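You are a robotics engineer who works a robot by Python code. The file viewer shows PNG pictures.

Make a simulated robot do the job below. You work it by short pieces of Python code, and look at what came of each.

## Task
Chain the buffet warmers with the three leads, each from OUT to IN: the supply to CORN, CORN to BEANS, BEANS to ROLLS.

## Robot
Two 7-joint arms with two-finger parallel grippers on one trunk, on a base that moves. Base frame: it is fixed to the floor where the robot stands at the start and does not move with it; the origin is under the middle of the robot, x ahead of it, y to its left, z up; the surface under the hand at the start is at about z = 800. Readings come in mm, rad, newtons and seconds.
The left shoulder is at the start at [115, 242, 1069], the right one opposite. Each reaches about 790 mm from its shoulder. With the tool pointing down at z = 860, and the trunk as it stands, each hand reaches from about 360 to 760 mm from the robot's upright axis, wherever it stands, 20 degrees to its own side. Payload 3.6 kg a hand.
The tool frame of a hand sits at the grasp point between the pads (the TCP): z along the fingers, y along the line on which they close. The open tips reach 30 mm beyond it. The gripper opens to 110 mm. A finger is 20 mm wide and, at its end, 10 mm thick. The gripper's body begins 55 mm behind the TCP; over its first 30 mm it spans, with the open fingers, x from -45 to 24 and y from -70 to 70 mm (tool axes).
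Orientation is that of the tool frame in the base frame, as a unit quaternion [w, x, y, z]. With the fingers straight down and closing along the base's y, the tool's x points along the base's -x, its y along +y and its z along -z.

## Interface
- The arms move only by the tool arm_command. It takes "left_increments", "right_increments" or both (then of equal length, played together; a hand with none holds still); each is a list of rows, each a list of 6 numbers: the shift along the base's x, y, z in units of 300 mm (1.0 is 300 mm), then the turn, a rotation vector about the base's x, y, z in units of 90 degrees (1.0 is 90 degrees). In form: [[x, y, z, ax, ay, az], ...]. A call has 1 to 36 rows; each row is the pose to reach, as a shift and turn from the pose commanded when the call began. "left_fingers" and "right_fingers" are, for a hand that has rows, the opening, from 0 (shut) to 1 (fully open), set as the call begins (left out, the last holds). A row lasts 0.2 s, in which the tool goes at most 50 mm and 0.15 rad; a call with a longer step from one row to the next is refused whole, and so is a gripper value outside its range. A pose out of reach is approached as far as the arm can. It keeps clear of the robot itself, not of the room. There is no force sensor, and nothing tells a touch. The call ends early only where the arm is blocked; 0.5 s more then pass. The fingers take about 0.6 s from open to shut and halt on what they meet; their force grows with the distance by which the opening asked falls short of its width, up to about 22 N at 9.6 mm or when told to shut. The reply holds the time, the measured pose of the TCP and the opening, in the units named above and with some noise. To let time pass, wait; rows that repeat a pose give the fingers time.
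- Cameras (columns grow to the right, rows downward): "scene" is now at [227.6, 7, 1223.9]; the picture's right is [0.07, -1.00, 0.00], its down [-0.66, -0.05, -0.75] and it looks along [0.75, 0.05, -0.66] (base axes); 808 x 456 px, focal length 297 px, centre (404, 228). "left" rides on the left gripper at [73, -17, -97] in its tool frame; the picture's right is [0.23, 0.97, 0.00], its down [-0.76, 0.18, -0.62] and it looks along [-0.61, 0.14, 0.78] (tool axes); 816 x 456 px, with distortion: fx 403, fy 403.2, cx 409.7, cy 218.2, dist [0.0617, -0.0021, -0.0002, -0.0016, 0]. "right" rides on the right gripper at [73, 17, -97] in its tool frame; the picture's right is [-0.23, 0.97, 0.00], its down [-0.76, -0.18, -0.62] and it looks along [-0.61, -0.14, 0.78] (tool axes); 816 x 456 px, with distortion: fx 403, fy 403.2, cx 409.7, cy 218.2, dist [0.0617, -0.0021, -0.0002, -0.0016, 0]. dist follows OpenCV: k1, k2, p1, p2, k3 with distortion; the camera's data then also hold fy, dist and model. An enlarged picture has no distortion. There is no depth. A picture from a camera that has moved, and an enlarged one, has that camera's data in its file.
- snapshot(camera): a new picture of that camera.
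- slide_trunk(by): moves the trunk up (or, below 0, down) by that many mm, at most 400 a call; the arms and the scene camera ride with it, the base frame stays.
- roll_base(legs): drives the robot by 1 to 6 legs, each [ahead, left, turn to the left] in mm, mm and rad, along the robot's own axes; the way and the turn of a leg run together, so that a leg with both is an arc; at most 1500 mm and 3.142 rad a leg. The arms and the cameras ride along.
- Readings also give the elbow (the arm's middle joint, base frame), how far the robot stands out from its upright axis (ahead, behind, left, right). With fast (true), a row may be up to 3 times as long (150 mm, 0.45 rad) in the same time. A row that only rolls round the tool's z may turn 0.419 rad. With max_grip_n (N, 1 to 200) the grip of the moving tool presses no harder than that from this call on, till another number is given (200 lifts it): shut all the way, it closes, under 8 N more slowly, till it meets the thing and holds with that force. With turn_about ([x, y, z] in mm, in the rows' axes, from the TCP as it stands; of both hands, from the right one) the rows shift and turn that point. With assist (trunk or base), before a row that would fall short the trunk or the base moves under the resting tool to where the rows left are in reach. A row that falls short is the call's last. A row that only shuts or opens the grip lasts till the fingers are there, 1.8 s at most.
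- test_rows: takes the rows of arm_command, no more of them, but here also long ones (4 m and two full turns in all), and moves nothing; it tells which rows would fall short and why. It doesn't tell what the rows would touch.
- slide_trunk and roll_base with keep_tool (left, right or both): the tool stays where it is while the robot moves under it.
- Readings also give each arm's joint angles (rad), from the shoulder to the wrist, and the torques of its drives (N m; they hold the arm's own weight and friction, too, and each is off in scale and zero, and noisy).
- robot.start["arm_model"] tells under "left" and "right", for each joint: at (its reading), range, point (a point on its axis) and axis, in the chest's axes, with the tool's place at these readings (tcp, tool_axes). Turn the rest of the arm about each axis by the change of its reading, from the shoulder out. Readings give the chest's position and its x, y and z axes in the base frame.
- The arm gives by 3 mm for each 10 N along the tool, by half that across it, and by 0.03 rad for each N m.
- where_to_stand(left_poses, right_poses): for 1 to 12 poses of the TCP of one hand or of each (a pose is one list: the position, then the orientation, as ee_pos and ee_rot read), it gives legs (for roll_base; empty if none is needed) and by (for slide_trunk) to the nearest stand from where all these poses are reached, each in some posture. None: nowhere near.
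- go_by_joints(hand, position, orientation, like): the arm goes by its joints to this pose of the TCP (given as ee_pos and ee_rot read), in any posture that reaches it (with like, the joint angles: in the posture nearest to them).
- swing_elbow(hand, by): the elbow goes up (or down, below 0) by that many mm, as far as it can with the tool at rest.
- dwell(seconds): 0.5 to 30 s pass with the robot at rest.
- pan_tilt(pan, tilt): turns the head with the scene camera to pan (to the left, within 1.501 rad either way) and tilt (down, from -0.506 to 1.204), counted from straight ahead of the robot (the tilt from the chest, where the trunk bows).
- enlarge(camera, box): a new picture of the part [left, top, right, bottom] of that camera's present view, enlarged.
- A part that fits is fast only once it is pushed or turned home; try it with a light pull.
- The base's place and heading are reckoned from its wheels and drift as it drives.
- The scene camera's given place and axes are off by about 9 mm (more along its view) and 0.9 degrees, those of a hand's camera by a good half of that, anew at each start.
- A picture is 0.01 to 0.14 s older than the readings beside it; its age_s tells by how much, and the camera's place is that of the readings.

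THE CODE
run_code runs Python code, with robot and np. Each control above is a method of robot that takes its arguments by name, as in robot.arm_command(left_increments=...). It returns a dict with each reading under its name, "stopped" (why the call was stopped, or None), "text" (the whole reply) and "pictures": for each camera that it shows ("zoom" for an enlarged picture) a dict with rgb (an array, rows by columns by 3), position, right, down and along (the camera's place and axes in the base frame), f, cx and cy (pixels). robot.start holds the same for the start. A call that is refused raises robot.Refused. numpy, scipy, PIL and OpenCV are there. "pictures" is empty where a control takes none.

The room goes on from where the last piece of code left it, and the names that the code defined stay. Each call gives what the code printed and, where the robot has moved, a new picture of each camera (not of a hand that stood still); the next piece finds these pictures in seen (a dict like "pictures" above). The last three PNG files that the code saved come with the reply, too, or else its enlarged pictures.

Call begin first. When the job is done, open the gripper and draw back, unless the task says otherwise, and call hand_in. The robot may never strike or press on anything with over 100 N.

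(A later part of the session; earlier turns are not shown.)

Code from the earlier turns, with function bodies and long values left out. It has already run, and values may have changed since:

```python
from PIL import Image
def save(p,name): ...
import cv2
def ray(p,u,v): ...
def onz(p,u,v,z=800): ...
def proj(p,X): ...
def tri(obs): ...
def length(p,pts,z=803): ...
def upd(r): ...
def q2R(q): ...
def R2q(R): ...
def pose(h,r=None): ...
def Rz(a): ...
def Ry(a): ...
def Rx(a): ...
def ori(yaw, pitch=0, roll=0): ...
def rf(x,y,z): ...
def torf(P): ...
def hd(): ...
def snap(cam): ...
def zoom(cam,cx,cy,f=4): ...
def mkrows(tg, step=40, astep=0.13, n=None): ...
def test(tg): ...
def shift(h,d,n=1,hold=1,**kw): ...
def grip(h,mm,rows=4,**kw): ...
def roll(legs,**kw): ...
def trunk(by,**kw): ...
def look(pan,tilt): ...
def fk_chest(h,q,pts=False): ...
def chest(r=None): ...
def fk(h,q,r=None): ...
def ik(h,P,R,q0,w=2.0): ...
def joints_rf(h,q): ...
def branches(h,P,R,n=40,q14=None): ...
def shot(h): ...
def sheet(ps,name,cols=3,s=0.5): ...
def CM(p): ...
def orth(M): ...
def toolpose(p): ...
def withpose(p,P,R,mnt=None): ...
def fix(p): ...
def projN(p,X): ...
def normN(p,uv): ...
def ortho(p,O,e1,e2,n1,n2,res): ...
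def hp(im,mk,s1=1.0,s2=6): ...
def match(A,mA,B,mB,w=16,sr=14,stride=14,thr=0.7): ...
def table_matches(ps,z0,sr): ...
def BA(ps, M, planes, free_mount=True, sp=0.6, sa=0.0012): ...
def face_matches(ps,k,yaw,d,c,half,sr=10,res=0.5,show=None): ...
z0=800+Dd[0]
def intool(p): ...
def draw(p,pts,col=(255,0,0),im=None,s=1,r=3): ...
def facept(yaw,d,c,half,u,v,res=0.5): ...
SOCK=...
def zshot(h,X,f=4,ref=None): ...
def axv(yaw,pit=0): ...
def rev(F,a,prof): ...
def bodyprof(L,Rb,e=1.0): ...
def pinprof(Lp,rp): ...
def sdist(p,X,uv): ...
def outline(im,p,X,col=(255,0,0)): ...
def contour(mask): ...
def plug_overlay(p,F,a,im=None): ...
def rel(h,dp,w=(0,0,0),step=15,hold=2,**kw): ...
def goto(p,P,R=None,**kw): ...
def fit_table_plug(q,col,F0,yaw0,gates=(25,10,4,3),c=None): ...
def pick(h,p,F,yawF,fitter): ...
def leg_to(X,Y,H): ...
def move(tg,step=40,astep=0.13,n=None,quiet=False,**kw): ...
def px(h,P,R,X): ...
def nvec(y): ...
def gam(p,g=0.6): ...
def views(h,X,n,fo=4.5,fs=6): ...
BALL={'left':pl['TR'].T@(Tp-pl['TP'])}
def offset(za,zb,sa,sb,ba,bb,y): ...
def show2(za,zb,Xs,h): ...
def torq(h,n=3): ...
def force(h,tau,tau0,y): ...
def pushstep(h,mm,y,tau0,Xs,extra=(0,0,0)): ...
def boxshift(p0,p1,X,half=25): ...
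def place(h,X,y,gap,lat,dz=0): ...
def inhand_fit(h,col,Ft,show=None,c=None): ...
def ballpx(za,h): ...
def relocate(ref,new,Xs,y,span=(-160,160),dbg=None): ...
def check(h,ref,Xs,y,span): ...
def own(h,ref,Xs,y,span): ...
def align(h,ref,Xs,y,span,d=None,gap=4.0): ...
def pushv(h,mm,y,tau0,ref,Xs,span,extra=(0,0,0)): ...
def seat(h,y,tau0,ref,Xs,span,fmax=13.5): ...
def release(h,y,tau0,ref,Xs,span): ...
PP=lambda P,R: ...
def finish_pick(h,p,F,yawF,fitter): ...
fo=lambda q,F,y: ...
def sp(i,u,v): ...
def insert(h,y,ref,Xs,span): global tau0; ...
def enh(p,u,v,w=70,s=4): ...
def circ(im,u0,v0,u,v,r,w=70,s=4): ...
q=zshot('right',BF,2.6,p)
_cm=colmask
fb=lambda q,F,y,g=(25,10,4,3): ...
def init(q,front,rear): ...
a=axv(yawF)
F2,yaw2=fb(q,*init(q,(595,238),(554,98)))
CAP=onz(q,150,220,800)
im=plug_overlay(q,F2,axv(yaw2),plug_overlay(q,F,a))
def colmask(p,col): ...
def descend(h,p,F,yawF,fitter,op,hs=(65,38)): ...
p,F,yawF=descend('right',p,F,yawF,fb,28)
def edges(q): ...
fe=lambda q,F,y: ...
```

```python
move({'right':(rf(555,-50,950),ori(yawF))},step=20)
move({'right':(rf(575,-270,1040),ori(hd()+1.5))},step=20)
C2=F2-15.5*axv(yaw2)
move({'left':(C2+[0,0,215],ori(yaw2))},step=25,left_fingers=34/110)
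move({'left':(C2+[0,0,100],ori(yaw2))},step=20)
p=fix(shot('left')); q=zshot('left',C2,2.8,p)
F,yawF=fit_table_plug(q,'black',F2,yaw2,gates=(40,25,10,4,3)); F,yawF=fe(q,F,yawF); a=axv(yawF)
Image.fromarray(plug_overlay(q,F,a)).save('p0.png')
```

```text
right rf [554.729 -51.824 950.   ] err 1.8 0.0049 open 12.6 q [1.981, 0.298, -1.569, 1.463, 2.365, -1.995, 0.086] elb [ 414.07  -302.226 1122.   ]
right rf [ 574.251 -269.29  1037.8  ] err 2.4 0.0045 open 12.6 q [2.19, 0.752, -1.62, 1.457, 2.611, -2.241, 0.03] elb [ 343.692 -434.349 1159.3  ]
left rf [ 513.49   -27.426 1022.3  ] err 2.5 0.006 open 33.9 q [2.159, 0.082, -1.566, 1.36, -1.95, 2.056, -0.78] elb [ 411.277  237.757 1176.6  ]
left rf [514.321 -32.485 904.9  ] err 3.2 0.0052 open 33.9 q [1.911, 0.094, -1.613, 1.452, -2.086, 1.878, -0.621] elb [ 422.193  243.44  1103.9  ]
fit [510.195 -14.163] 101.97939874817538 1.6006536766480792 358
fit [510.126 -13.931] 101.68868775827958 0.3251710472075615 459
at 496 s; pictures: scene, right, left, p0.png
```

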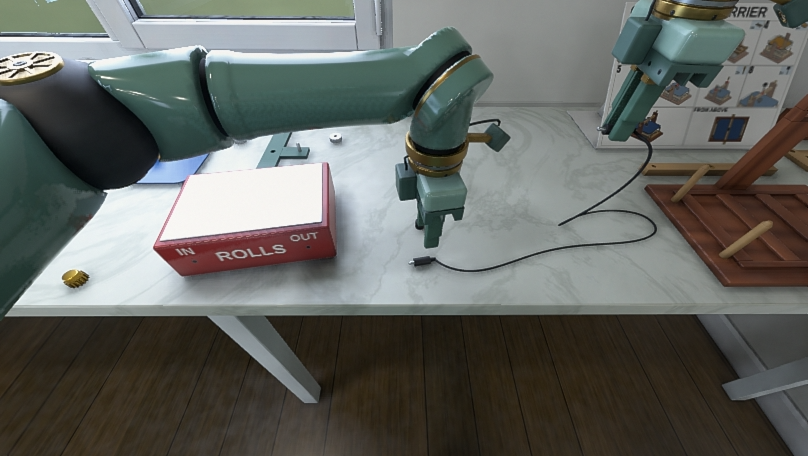

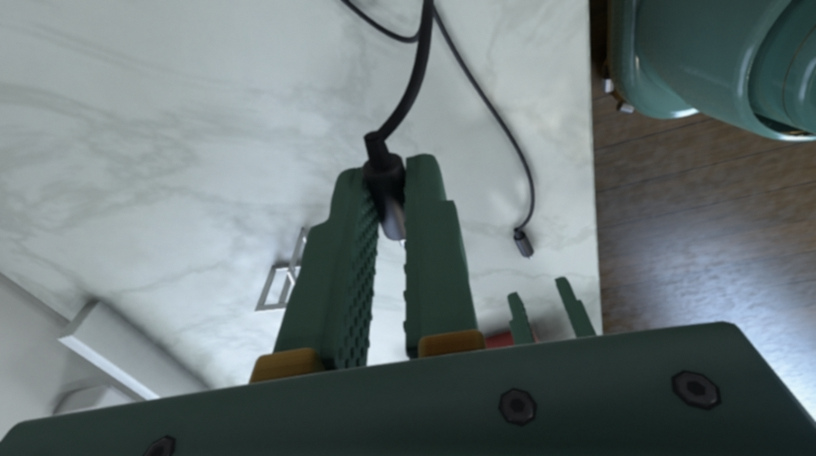

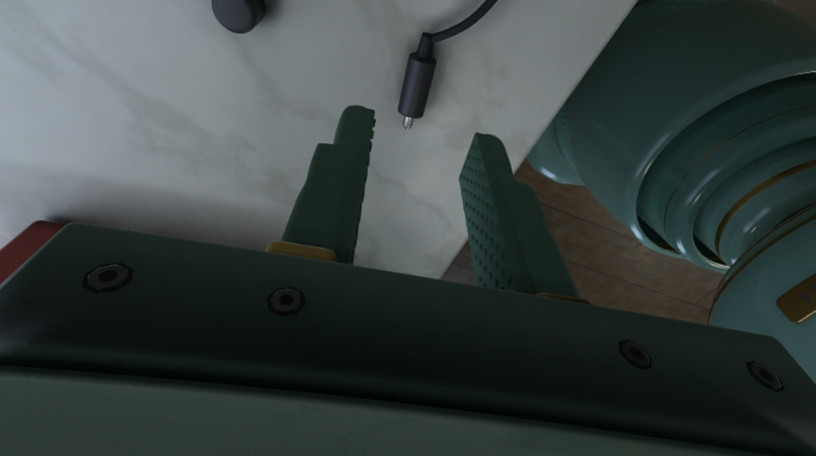

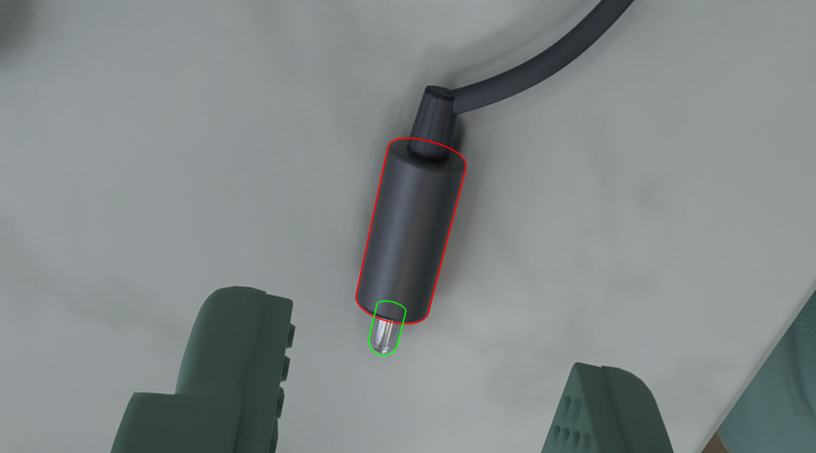

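```python
fe2=lambda q,F,y:fit_table_plug(q,'black',F,y,gates=(20,12,7,4,3),c=edges(q))
p,F,yawF=descend('left',p,F,yawF,fe2,30,hs=(60,36,28))
FtL=finish_pick('left',p,F,yawF,fe)
```

```text
fit [511.464 -12.688] 101.74058488186223 0.34847570013818085 581
[-13.919  -0.321  58.254]
fit [510.123 -12.981] 101.33174488724883 0.379412630293416 620
[-16.171   0.255  37.574]
fit [509.857 -13.985] 101.6612082308757 0.6097063293619556 722
[-15.899  -0.786  28.199]
fit [510.684 -14.082] 101.34780639847399 0.8647442160064429 763
[445.528 217.008 830.086] [-14.91   -0.084  24.309] [-1.    -0.005  0.002] [-193.0, 570.0] [15.86, -0.23, 7.53, -0.01, -0.04, 0.04, -0.04]
left opening 12.7
[445.726 216.811 829.998]
12.6
at 506 s; pictures: scene, left, p1.png, p0.png
```

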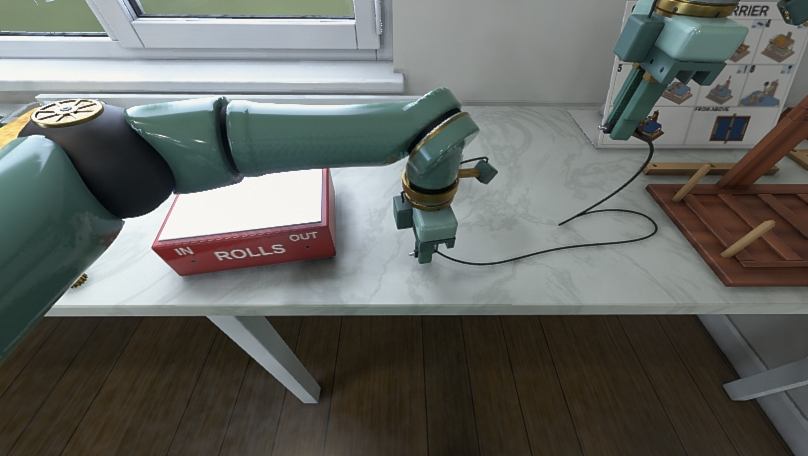

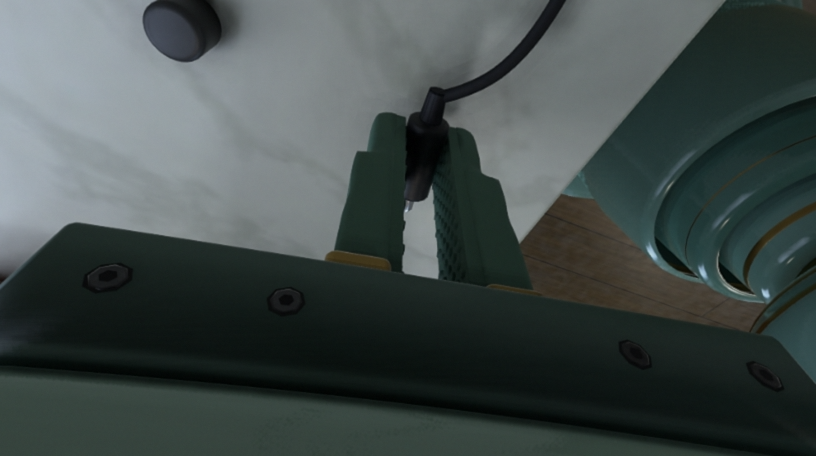

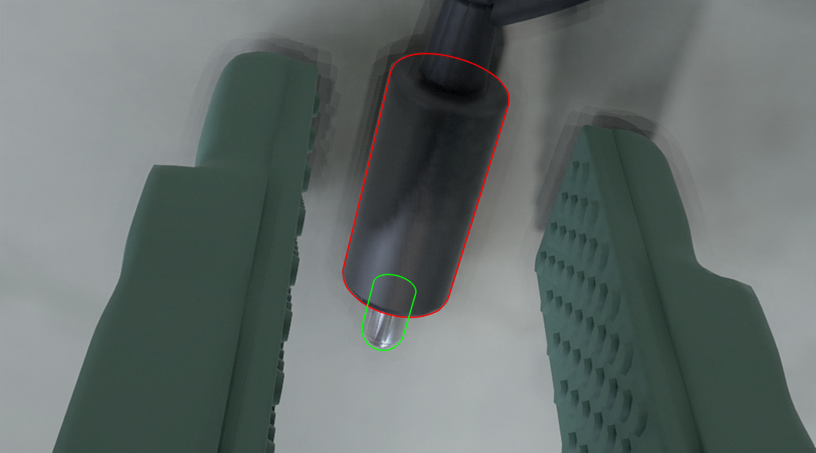

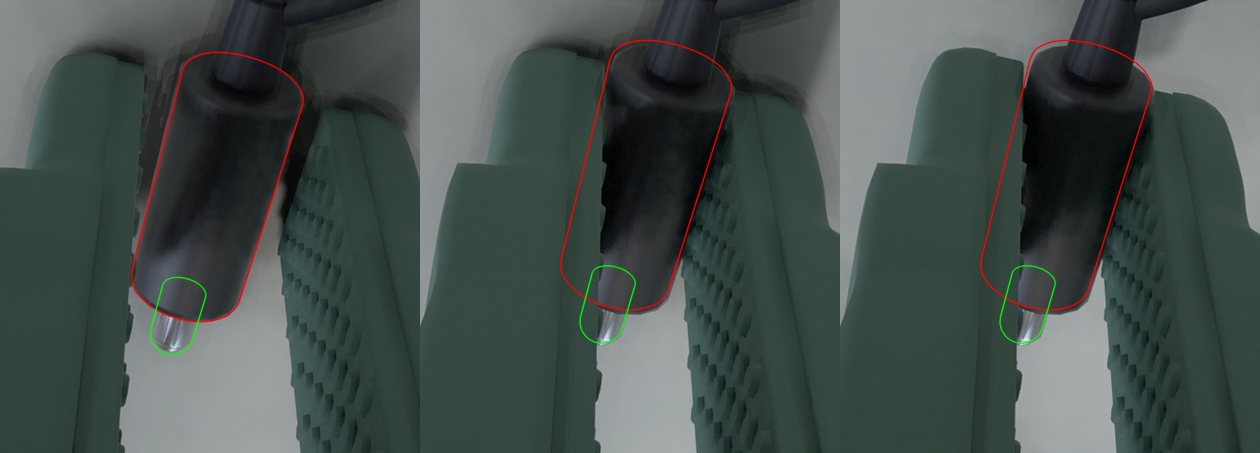

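```python
move({'left':(rf(500,-20,1000),ori(yawF)),'right':(rf(520,-290,1040),ori(hd()+1.3))},step=15)
move({'left':(rf(490,10,1060),ori(hd()+1.5)),'right':(rf(500,-300,1060),ori(hd()+1.1))},step=15)
trunk(200)
s1=snap('scene'); save(s1,'p0.png')
move({'left':(rf(490,280,1260),ori(hd()+0.7)),'right':(rf(500,-280,1260),ori(hd()+0.5))},step=15,astep=0.06)
```

```text
left rf [502.538 -20.97  999.8  ] err 2.8 0.007 open 12.6 q [2.11, 0.133, -1.552, 1.487, -1.979, 2.021, -0.67] elb [ 412.256  252.957 1156.5  ]
right rf [ 519.955 -289.095 1040.3  ] err 0.9 0.0052 open 12.6 q [2.295, 0.92, -1.698, 1.702, 2.672, -2.217, 0.281] elb [ 304.17  -473.196 1163.7  ]
left rf [ 488.316   10.095 1058.2  ] err 2.5 0.0064 open 12.6 q [2.251, 0.218, -1.545, 1.525, -1.878, 2.096, -1.018] elb [ 396.232  282.137 1201.9  ]
right rf [ 500.594 -299.83  1061.8  ] err 1.9 0.0041 open 12.6 q [2.416, 0.96, -1.775, 1.747, 2.747, -2.239, 0.497] elb [ 285.901 -479.458 1181.1  ]
trunk [-393.0, 370.0] None [563.0, 324.0, 320.0, 518.0] [  28.633   -0.078 1278.3  ]
left rf [ 488.115  280.206 1261.8  ] err 2.6 0.01 open 12.6 q [2.328, 0.744, -2.042, 1.508, -1.754, 2.004, -2.443] elb [ 246.499  435.33  1424.2  ]
right rf [ 499.229 -277.945 1260.9  ] err 2.4 0.0126 open 12.6 q [2.25, 0.747, -1.937, 1.461, 2.702, -2.075, 0.86] elb [ 258.653 -432.35  1411.3  ]
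at 518 s; pictures: scene, right, left, p0.png
```

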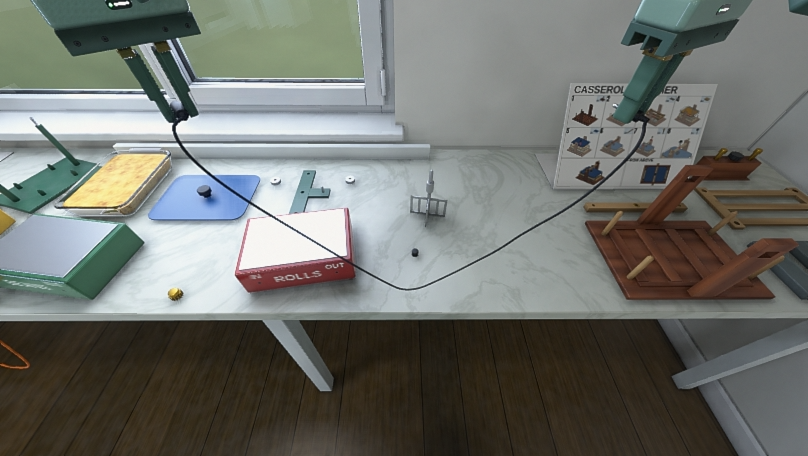

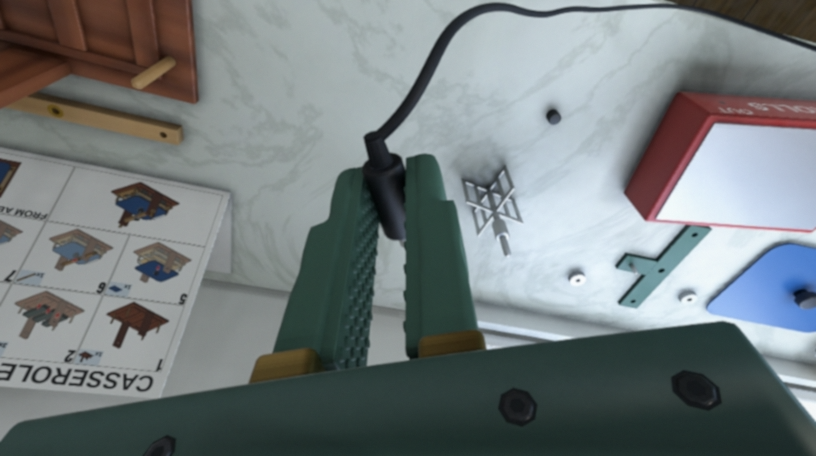

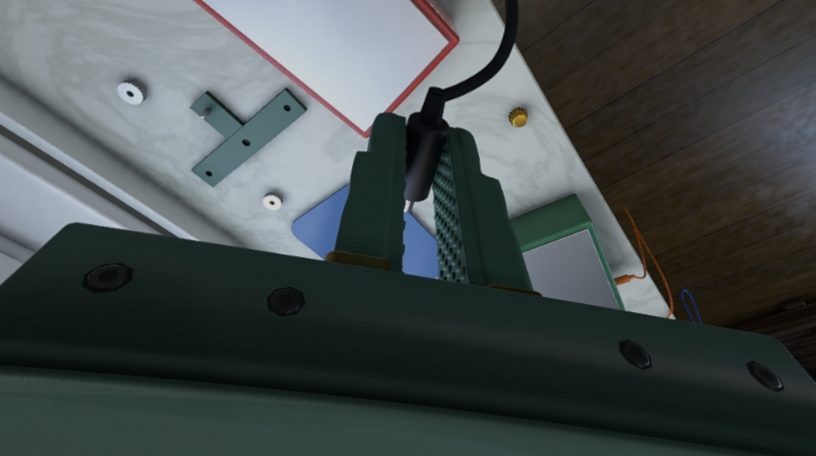

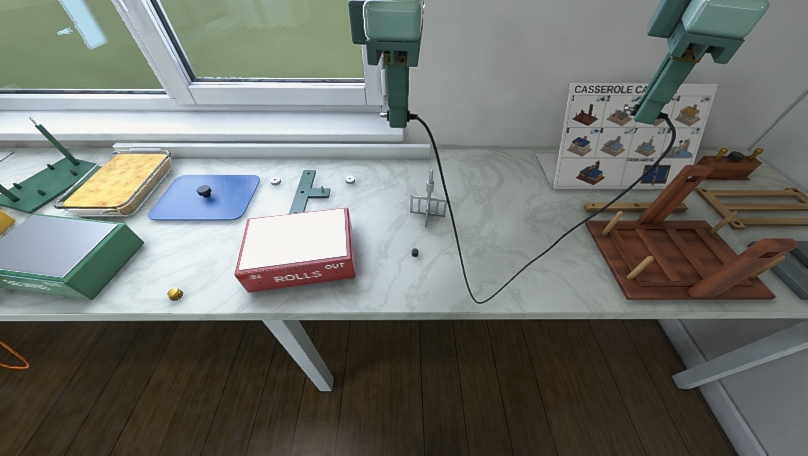

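```python
sc=snap('scene'); print(torf(onz(sc,256,284,838)),torf(onz(sc,175,294,810)))
roll([[-70,0,0]])
move({'left':(rf(480,230,1230),ori(hd()+0.3)),'right':(rf(480,-260,1230),ori(hd()+0.3))},step=15,astep=0.06)
roll([[0,550,-0.02]])
trunk(-195)
sc=snap('scene'); save(sc,'p0.png')
print(torf(SOCK['beansOUT'][0]),SOCK['beansOUT'][1]-hd(),projN(sc,SOCK['beansOUT'][0]))
```

```text
[476.781 334.023 838.   ] [466.581 527.274 810.   ]
base [-133.4, 132.3, 0.202] None [554.0, 300.0, 510.0, 508.0]
left rf [ 478.861  229.901 1232.8  ] err 3.0 0.0064 open 12.6 q [2.258, 0.716, -1.986, 1.628, -1.724, 1.89, -2.628] elb [ 263.353  427.149 1413.3  ]
right rf [ 479.661 -256.652 1230.5  ] err 3.4 0.0053 open 12.6 q [2.25, 0.757, -1.977, 1.613, 2.621, -1.93, 1.087] elb [ 250.681 -438.204 1406.8  ]
base [-240.5, 675.8, 0.17] None [534.0, 300.0, 501.0, 513.0]
trunk [-197.0, 566.0] None [536.0, 300.0, 532.0, 542.0] [  92.888    0.289 1085.8  ]
[532.309 195.652 838.25 ] -0.10083834283742461 [290.092 236.565]
at 530 s; pictures: scene, right, left, p0.png
```

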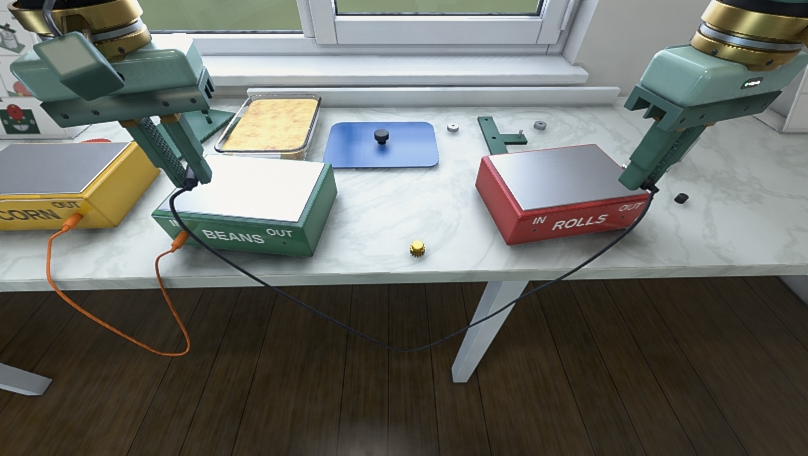

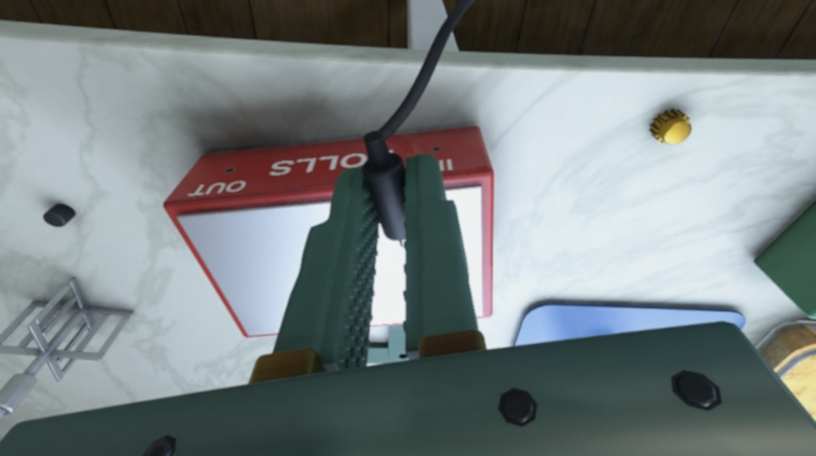

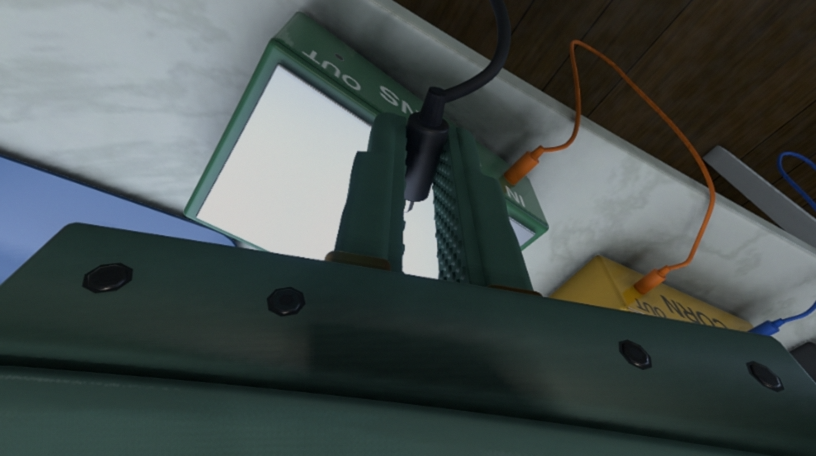

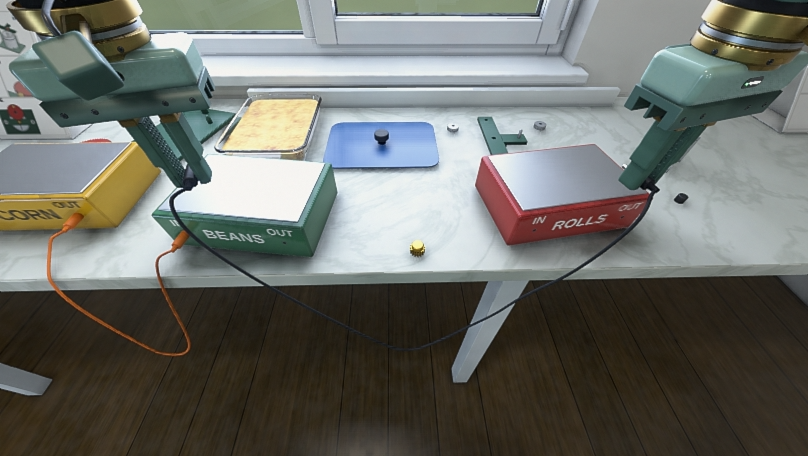

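```python
print(torf(onz(sc,284,243,838.5)),torf(onz(sc,541,231,838.5)))
V=[]
for (xl,yl,zl_,wl,pl_),(xr,yr,zr_,wr,pr_) in [((470,270,960,0.0,0.15),(490,-290,960,0.2,0.15)),((465,240,915,-0.05,0.2),(490,-320,915,0.3,0.2)),((470,170,915,0.2,0.15),(490,-270,910,0.0,0.1)),((465,140,915,0.3,0.2),(480,-190,915,-0.1,0.2))]:
    move({'left':(rf(xl,yl,zl_),ori(hd()+wl,pl_)),'right':(rf(xr,yr,zr_),ori(hd()+wr,pr_))},step=20,astep=0.08)
    a_=shot('left'); b_=snap('right'); b_['S']=a_['S']; V+=[a_,b_]
sheet(V,'p0.png',cols=2,s=0.75)
```

```text
[518.302 201.941 838.5  ] [ 548.008 -229.617  838.5  ]
left rf [472.981 267.537 959.8  ] err 3.9 0.0094 open 12.6 q [2.274, 1.056, -1.859, 2.136, -2.014, 1.775, -2.639] elb [ 274.542  499.959 1149.8  ]
right rf [ 490.449 -289.752  959.4  ] err 0.8 0.0083 open 12.6 q [2.26, 1.11, -1.861, 2.058, 2.229, -1.766, 1.278] elb [ 264.096 -507.8   1143.   ]
left rf [462.048 240.496 913.6  ] err 3.3 0.0073 open 12.6 q [2.157, 1.028, -1.871, 2.239, -2.124, 1.637, -2.489] elb [ 287.67   498.416 1130.9  ]
right rf [ 490.574 -321.531  913.9  ] err 2.0 0.0081 open 12.6 q [2.122, 1.244, -1.84, 2.086, 2.039, -1.623, 1.031] elb [ 240.792 -526.528 1108.6  ]
left rf [469.836 171.788 915.6  ] err 1.9 0.0069 open 12.6 q [2.094, 0.761, -1.792, 2.138, -2.107, 1.719, -2.103] elb [ 345.507  437.554 1139.9  ]
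right rf [ 488.874 -268.783  911.5  ] err 2.2 0.0077 open 12.6 q [2.157, 1.035, -1.899, 2.059, 2.129, -1.682, 1.517] elb [ 292.088 -495.458 1128.2  ]
left rf [467.09  141.009 914.5  ] err 2.4 0.0016 open 12.6 q [2.086, 0.646, -1.796, 2.138, -2.161, 1.737, -1.897] elb [ 364.416  407.623 1145.3  ]
right rf [ 479.238 -191.337  914.7  ] err 1.6 0.0018 open 12.6 q [2.18, 0.826, -1.923, 2.161, 1.997, -1.595, 1.899] elb [ 333.282 -452.306 1152.8  ]
at 539 s; pictures: scene, right, left, p0.png
```

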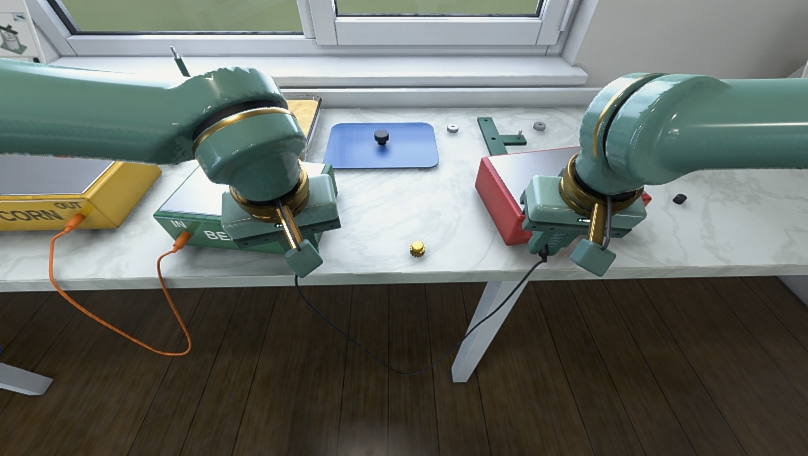

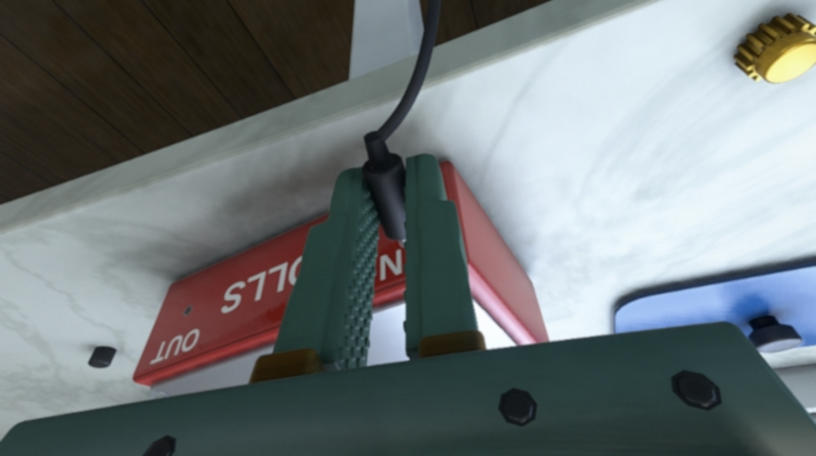

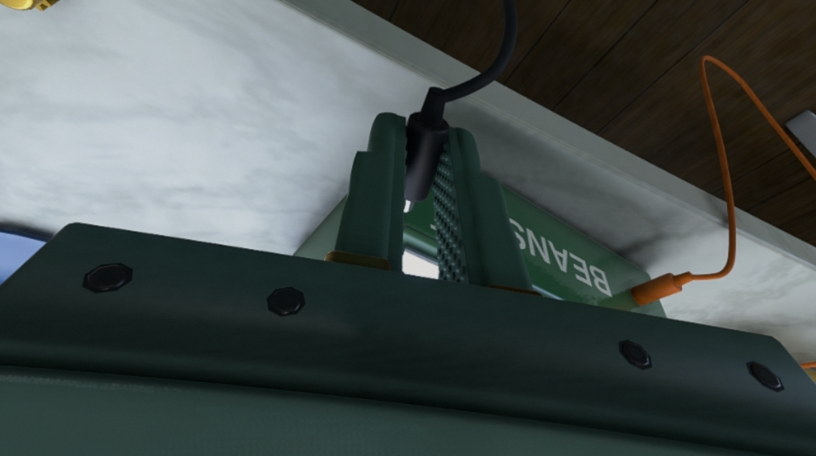

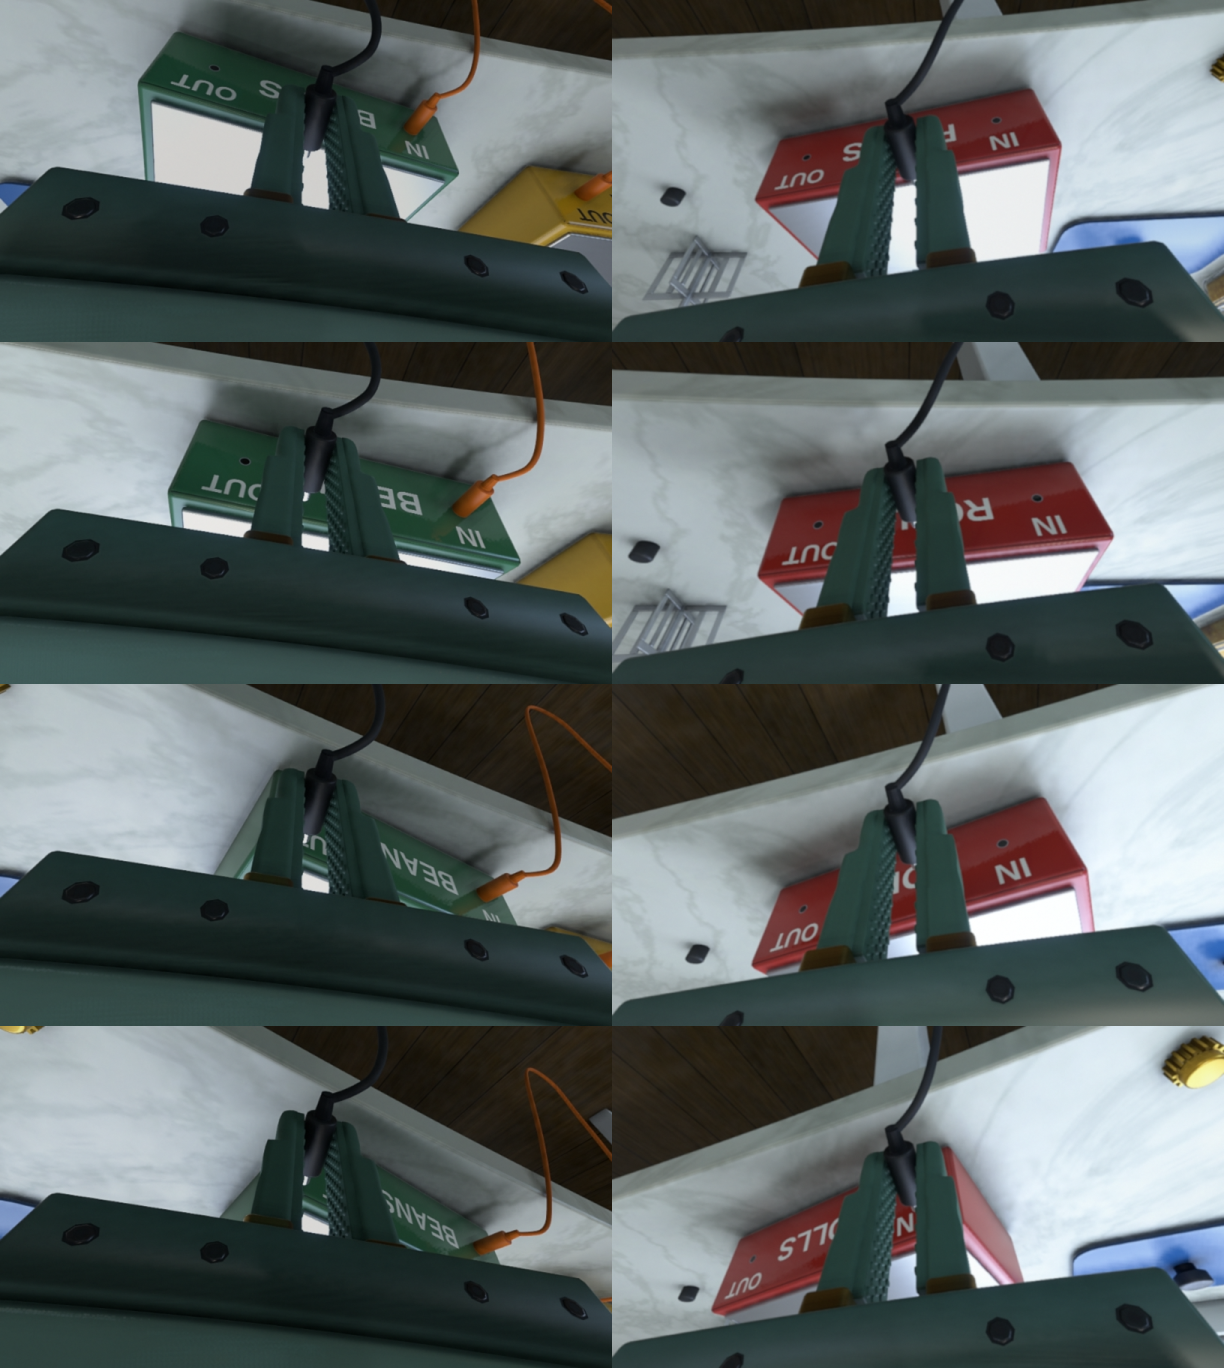

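```python
VF=[fix(v) for v in V]
obs={'beansOUT':[sp(0,214,68),sp(2,245,461)],'rollsIN':[sp(1,996,120),sp(3,1037,498),sp(5,1002,843)],'rollsOUT':[sp(1,806,157),sp(3,818,525),sp(5,803,909),sp(7,752,1259)]}
E={}
for k,o in obs.items():
    E[k]=np.mean([onz(*x,z=838.5) for x in o],0); print(k,[torf(onz(*x,z=838.5)) for x in o])
d=E['rollsIN']-E['rollsOUT']; y2=np.arctan2(-d[0],d[1]); print(np.linalg.norm(d),y2-hd())
Oref=rf(550,0,800); eu=Rz(hd())@[1,0,0]; ev=Rz(hd())@[0,1,0]
y1=SOCK['beansOUT'][1]; c1=E['beansOUT']+85*nvec(y1)[1]; c2=(E['rollsIN']+E['rollsOUT'])/2; d1=(E['beansOUT']-Oref)@axv(y1); d2=(E['rollsIN']-Oref)@axv(y2); psV=VF
for it in range(2):
    M=table_matches(psV,z0,6)+face_matches(psV,1,y1,d1,c1,120,show='p0.png')+face_matches(psV,2,y2,d2,c2,120,show='p1.png')
    t,Rm,P,R,N,Dd=BA(V,M,[[800],[y1,d1],[y2,d2]],free_mount=False)
    psV=[withpose(p,P[i],R[i]) for i,p in enumerate(V)]; y1,y2=np.arctan2(N[1:,1],N[1:,0]); d1,d2=Dd[1:]
    print(y1-hd(),y2-hd(),[(m[2],len(m[3])) for m in M if m[2]])
```

```text
beansOUT [array([526.549, 199.464, 838.5  ]), array([523.785, 199.545, 838.5  ])]
rollsIN [array([ 559.642, -218.093,  838.5  ]), array([ 559.229, -216.165,  838.5  ]), array([ 558.567, -217.328,  838.5  ])]
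rollsOUT [array([ 594.194, -385.947,  838.5  ]), array([ 594.047, -383.664,  838.5  ]), array([ 593.832, -384.725,  838.5  ]), array([ 593.838, -386.607,  838.5  ])]
171.6125627095107 0.20438669632931714
n 289 median px 0.21039135055514413 mount [[0. 0. 0. 0. 0. 0.]
 [0. 0. 0. 0. 0. 0.]] sd [4. 4. 4. 7. 7. 7. 4. 4. 4. 7. 7. 7.] pose sd [0.461 0.455 0.387 0.598 0.297 0.249] planes [[ 0.    -0.     1.   ]
 [ 0.997  0.075  0.   ]
 [ 0.932  0.363  0.   ]] [ -0.894 -43.343 -34.447]
-0.09531675350471681 0.2011815458039368 [(1, 15), (1, 10), (1, 6), (1, 20), (2, 24), (2, 29), (2, 23), (2, 23), (2, 9), (2, 15)]
n 316 median px 0.21265842122809434 mount [[0. 0. 0. 0. 0. 0.]
 [0. 0. 0. 0. 0. 0.]] sd [4. 4. 4. 7. 7. 7. 4. 4. 4. 7. 7. 7.] pose sd [0.485 0.467 0.389 0.582 0.312 0.311] planes [[ 0.    -0.001  1.   ]
 [ 0.997  0.074  0.   ]
 [ 0.932  0.363  0.   ]] [ -0.888 -43.453 -34.362]
-0.09630056223809168 0.20099683389803832 [(1, 17), (1, 8), (1, 6), (1, 21), (2, 27), (2, 28), (2, 22), (2, 27), (2, 9), (2, 15)]
at 539 s; pictures: p0.png, p1.png
```

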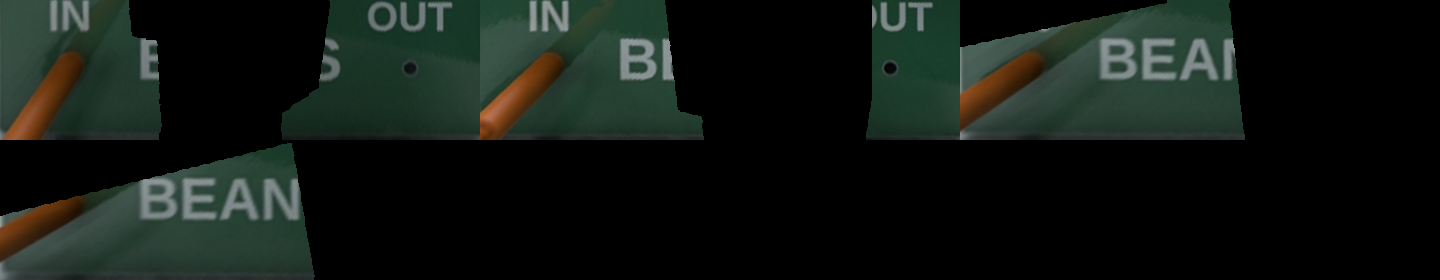

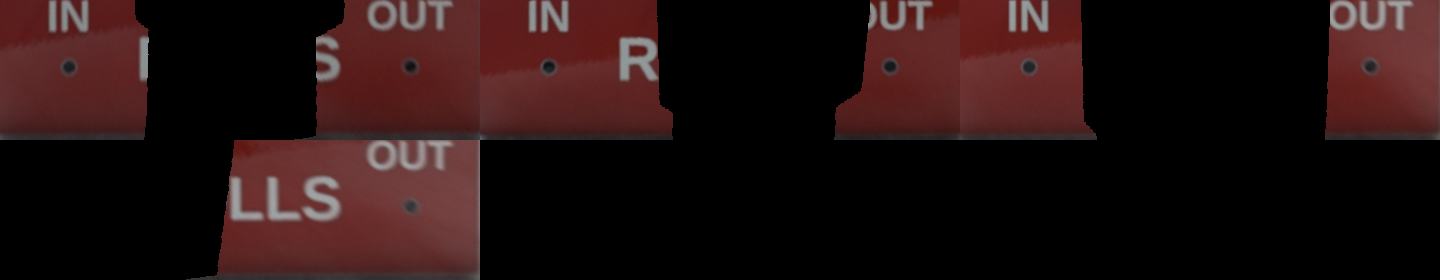

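```python
SOCK['beansOUT']=(facept(y1,d1,c1,120,409.5,68),y1); SOCK['rollsIN']=(facept(y2,d2,c2,120,68.5,66.5),y2)
X,yS=SOCK['beansOUT']; n_,l_=nvec(yS); print(torf(X))
BALL['left']=np.array([-21.8,0.0,24.2])
PR,RR=rf(472,-5,900),ori(hd()+0.6,0.3); print(px('right',PR,RR,X))
move({'left':place('left',X,yS,35,-7,30),'right':(PR,RR)},step=15,astep=0.08)
move({'left':place('left',X,yS,30,-7,3)},step=15)
p=fix(shot('left')); goto(p,*place('left',X,yS,12,-7),step=10)
pl,pr,zl,zr=views('left',X,n_,4.5,6); show2(zl,zr,X,'left')
```

```text
[525.636 199.709 838.   ]
[654.352 246.945]
left rf [467.603 196.015 893.2  ] err 2.5 0.0042 open 12.6 q [2.077, 0.812, -1.871, 2.054, -1.97, 1.663, -2.541] elb [ 336.392  453.019 1131.   ]
right rf [473.18  -3.2  900.5 ] err 2.2 0.0088 open 12.6 q [2.0, 0.354, -1.754, 1.997, 1.824, -1.471, 1.517] elb [ 408.466 -322.859 1127.9  ]
left rf [473.055 198.225 864.4  ] err 1.0 0.0042 open 12.6 q [2.012, 0.803, -1.894, 2.025, -2.012, 1.604, -2.527] elb [ 340.649  449.447 1119.   ]
pred sock [419.404 318.508] ball [374.495 194.767]
pred sock [313.551 301.82 ] ball [381.664 233.428]
at 545 s; pictures: scene, right, left, p0.png, p1.png
```

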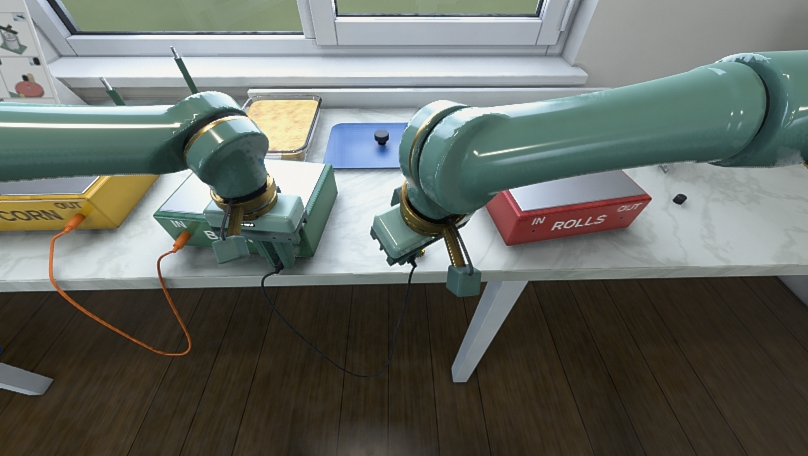

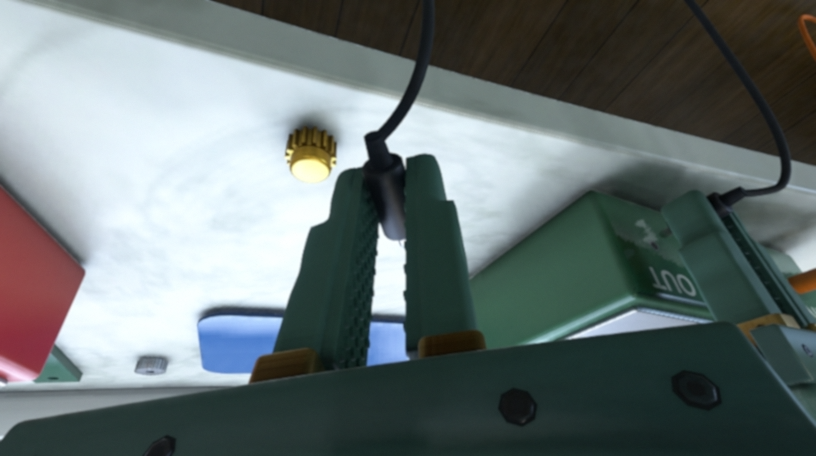

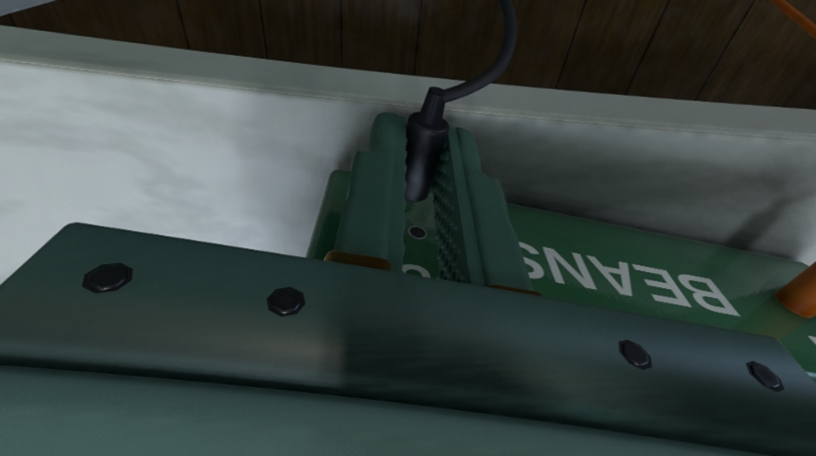

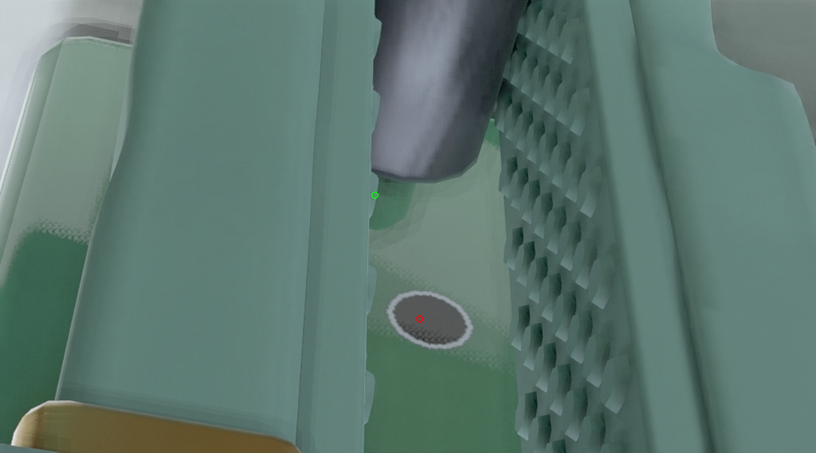

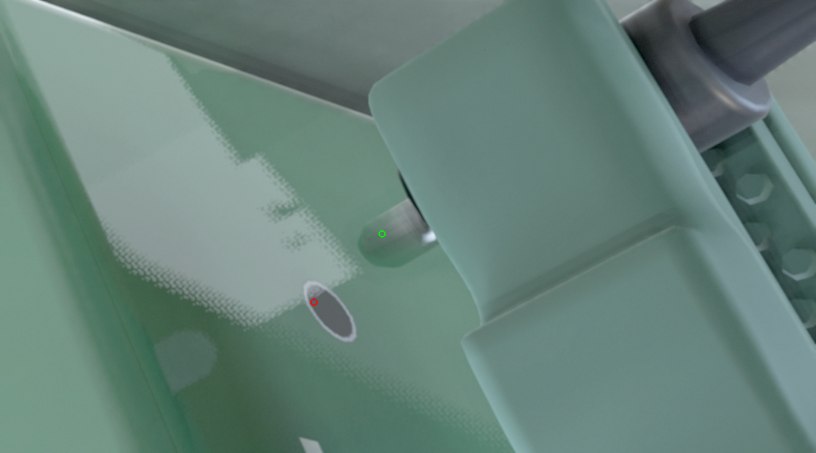

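```python
Xs,Tp,d=offset(zl,zr,(430,320),(329.5,311.5),(379,197),(385,241),yS)
BALL['left']=zl['TR'].T@(Tp-zl['TP']); ref=pl; refside=pr; span=(-28,150)
d=align('left',ref,Xs,yS,span,d,gap=4.3)
zl,zr,d=check('left',ref,Xs,yS,span)
```

```text
res [0.21 0.21] [0.241 0.241] offset n,l,z [12.012  7.491  0.208] ball in tool [-21.79    0.33   23.586]
relocate [86, 0] [-0.045 -0.557  0.186 -0.109 -0.022  0.051] med px 0.04
offset [ 5.302 -1.11   0.614]
relocate [93, 0] [ 0.247 -0.094  0.015 -0.139 -0.022  0.319] med px 0.03
offset [4.404 0.438 0.001]
relocate [92, 0] [ 0.259 -0.044  0.026 -0.093  0.003  0.409] med px 0.03
offset by own camera [ 4.389  0.382 -0.01 ]
pred sock [397.441 280.472] ball [404.734 239.956]
pred sock [330.617 279.963] ball [364.571 259.587]
at 548 s; pictures: scene, left, p0.png, p1.png
```

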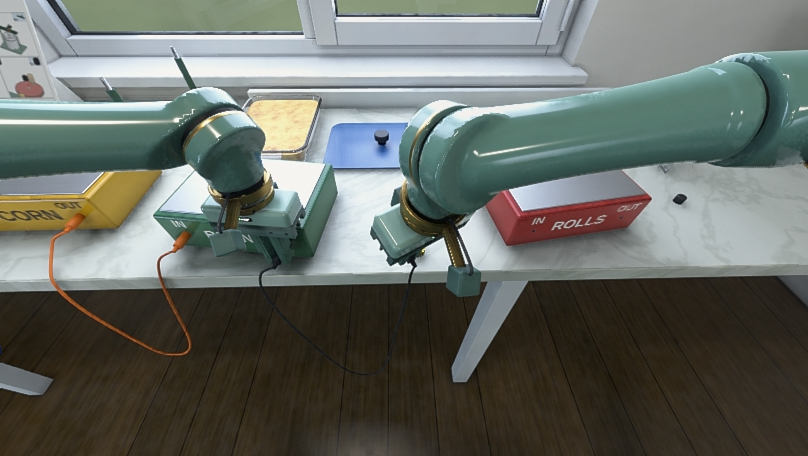

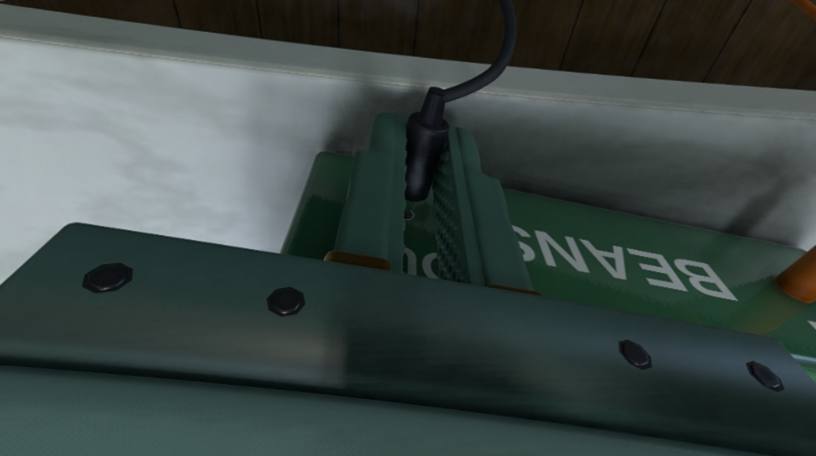

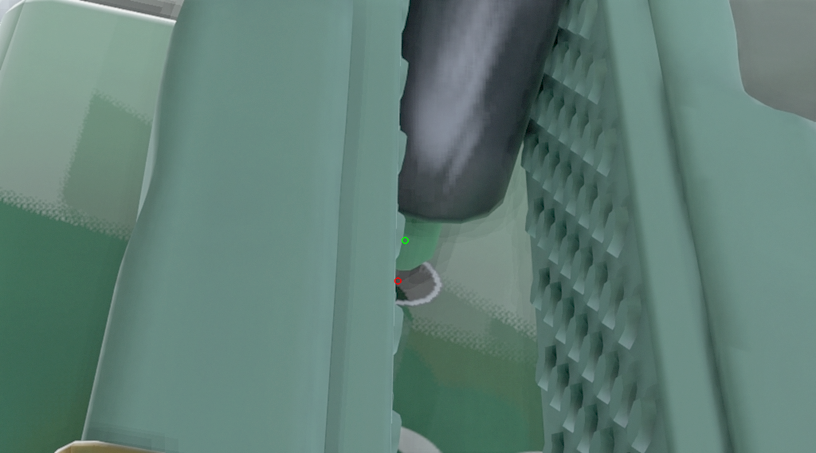

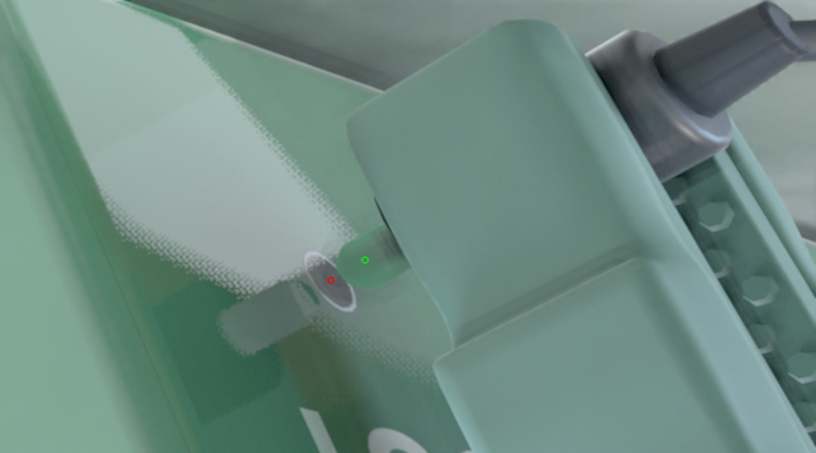

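```python
ok=insert('left',yS,ref,Xs,span)
zl,zr,d=check('left',ref,Xs,yS,span)
```

```text
push 4 F [2.5 1.  1.4] depth kin -1.0 vis [-0.83 -0.02  0.11]
push 3 F [5.7 1.8 3.5] depth kin 0.6 vis [ 0.51 -0.04  0.07]
push 3 F [ 7.9 -0.6  1. ] depth kin 3.0 vis [ 2.13 -0.07  0.31]
push 3 F [11.8 -1.   0.7] depth kin 3.1 vis [ 3.39 -0.01  0.19]
NOT IN
relocate [92, 0] [ 0.403 -0.799  0.914 -0.343 -0.093  1.272] med px 0.04
offset by own camera [-3.409 -0.021  0.198]
pred sock [409.512 245.05 ] ball [400.334 275.856]
pred sock [381.869 268.192] ball [353.801 281.717]
at 558 s; pictures: scene, left, p0.png, p1.png
```

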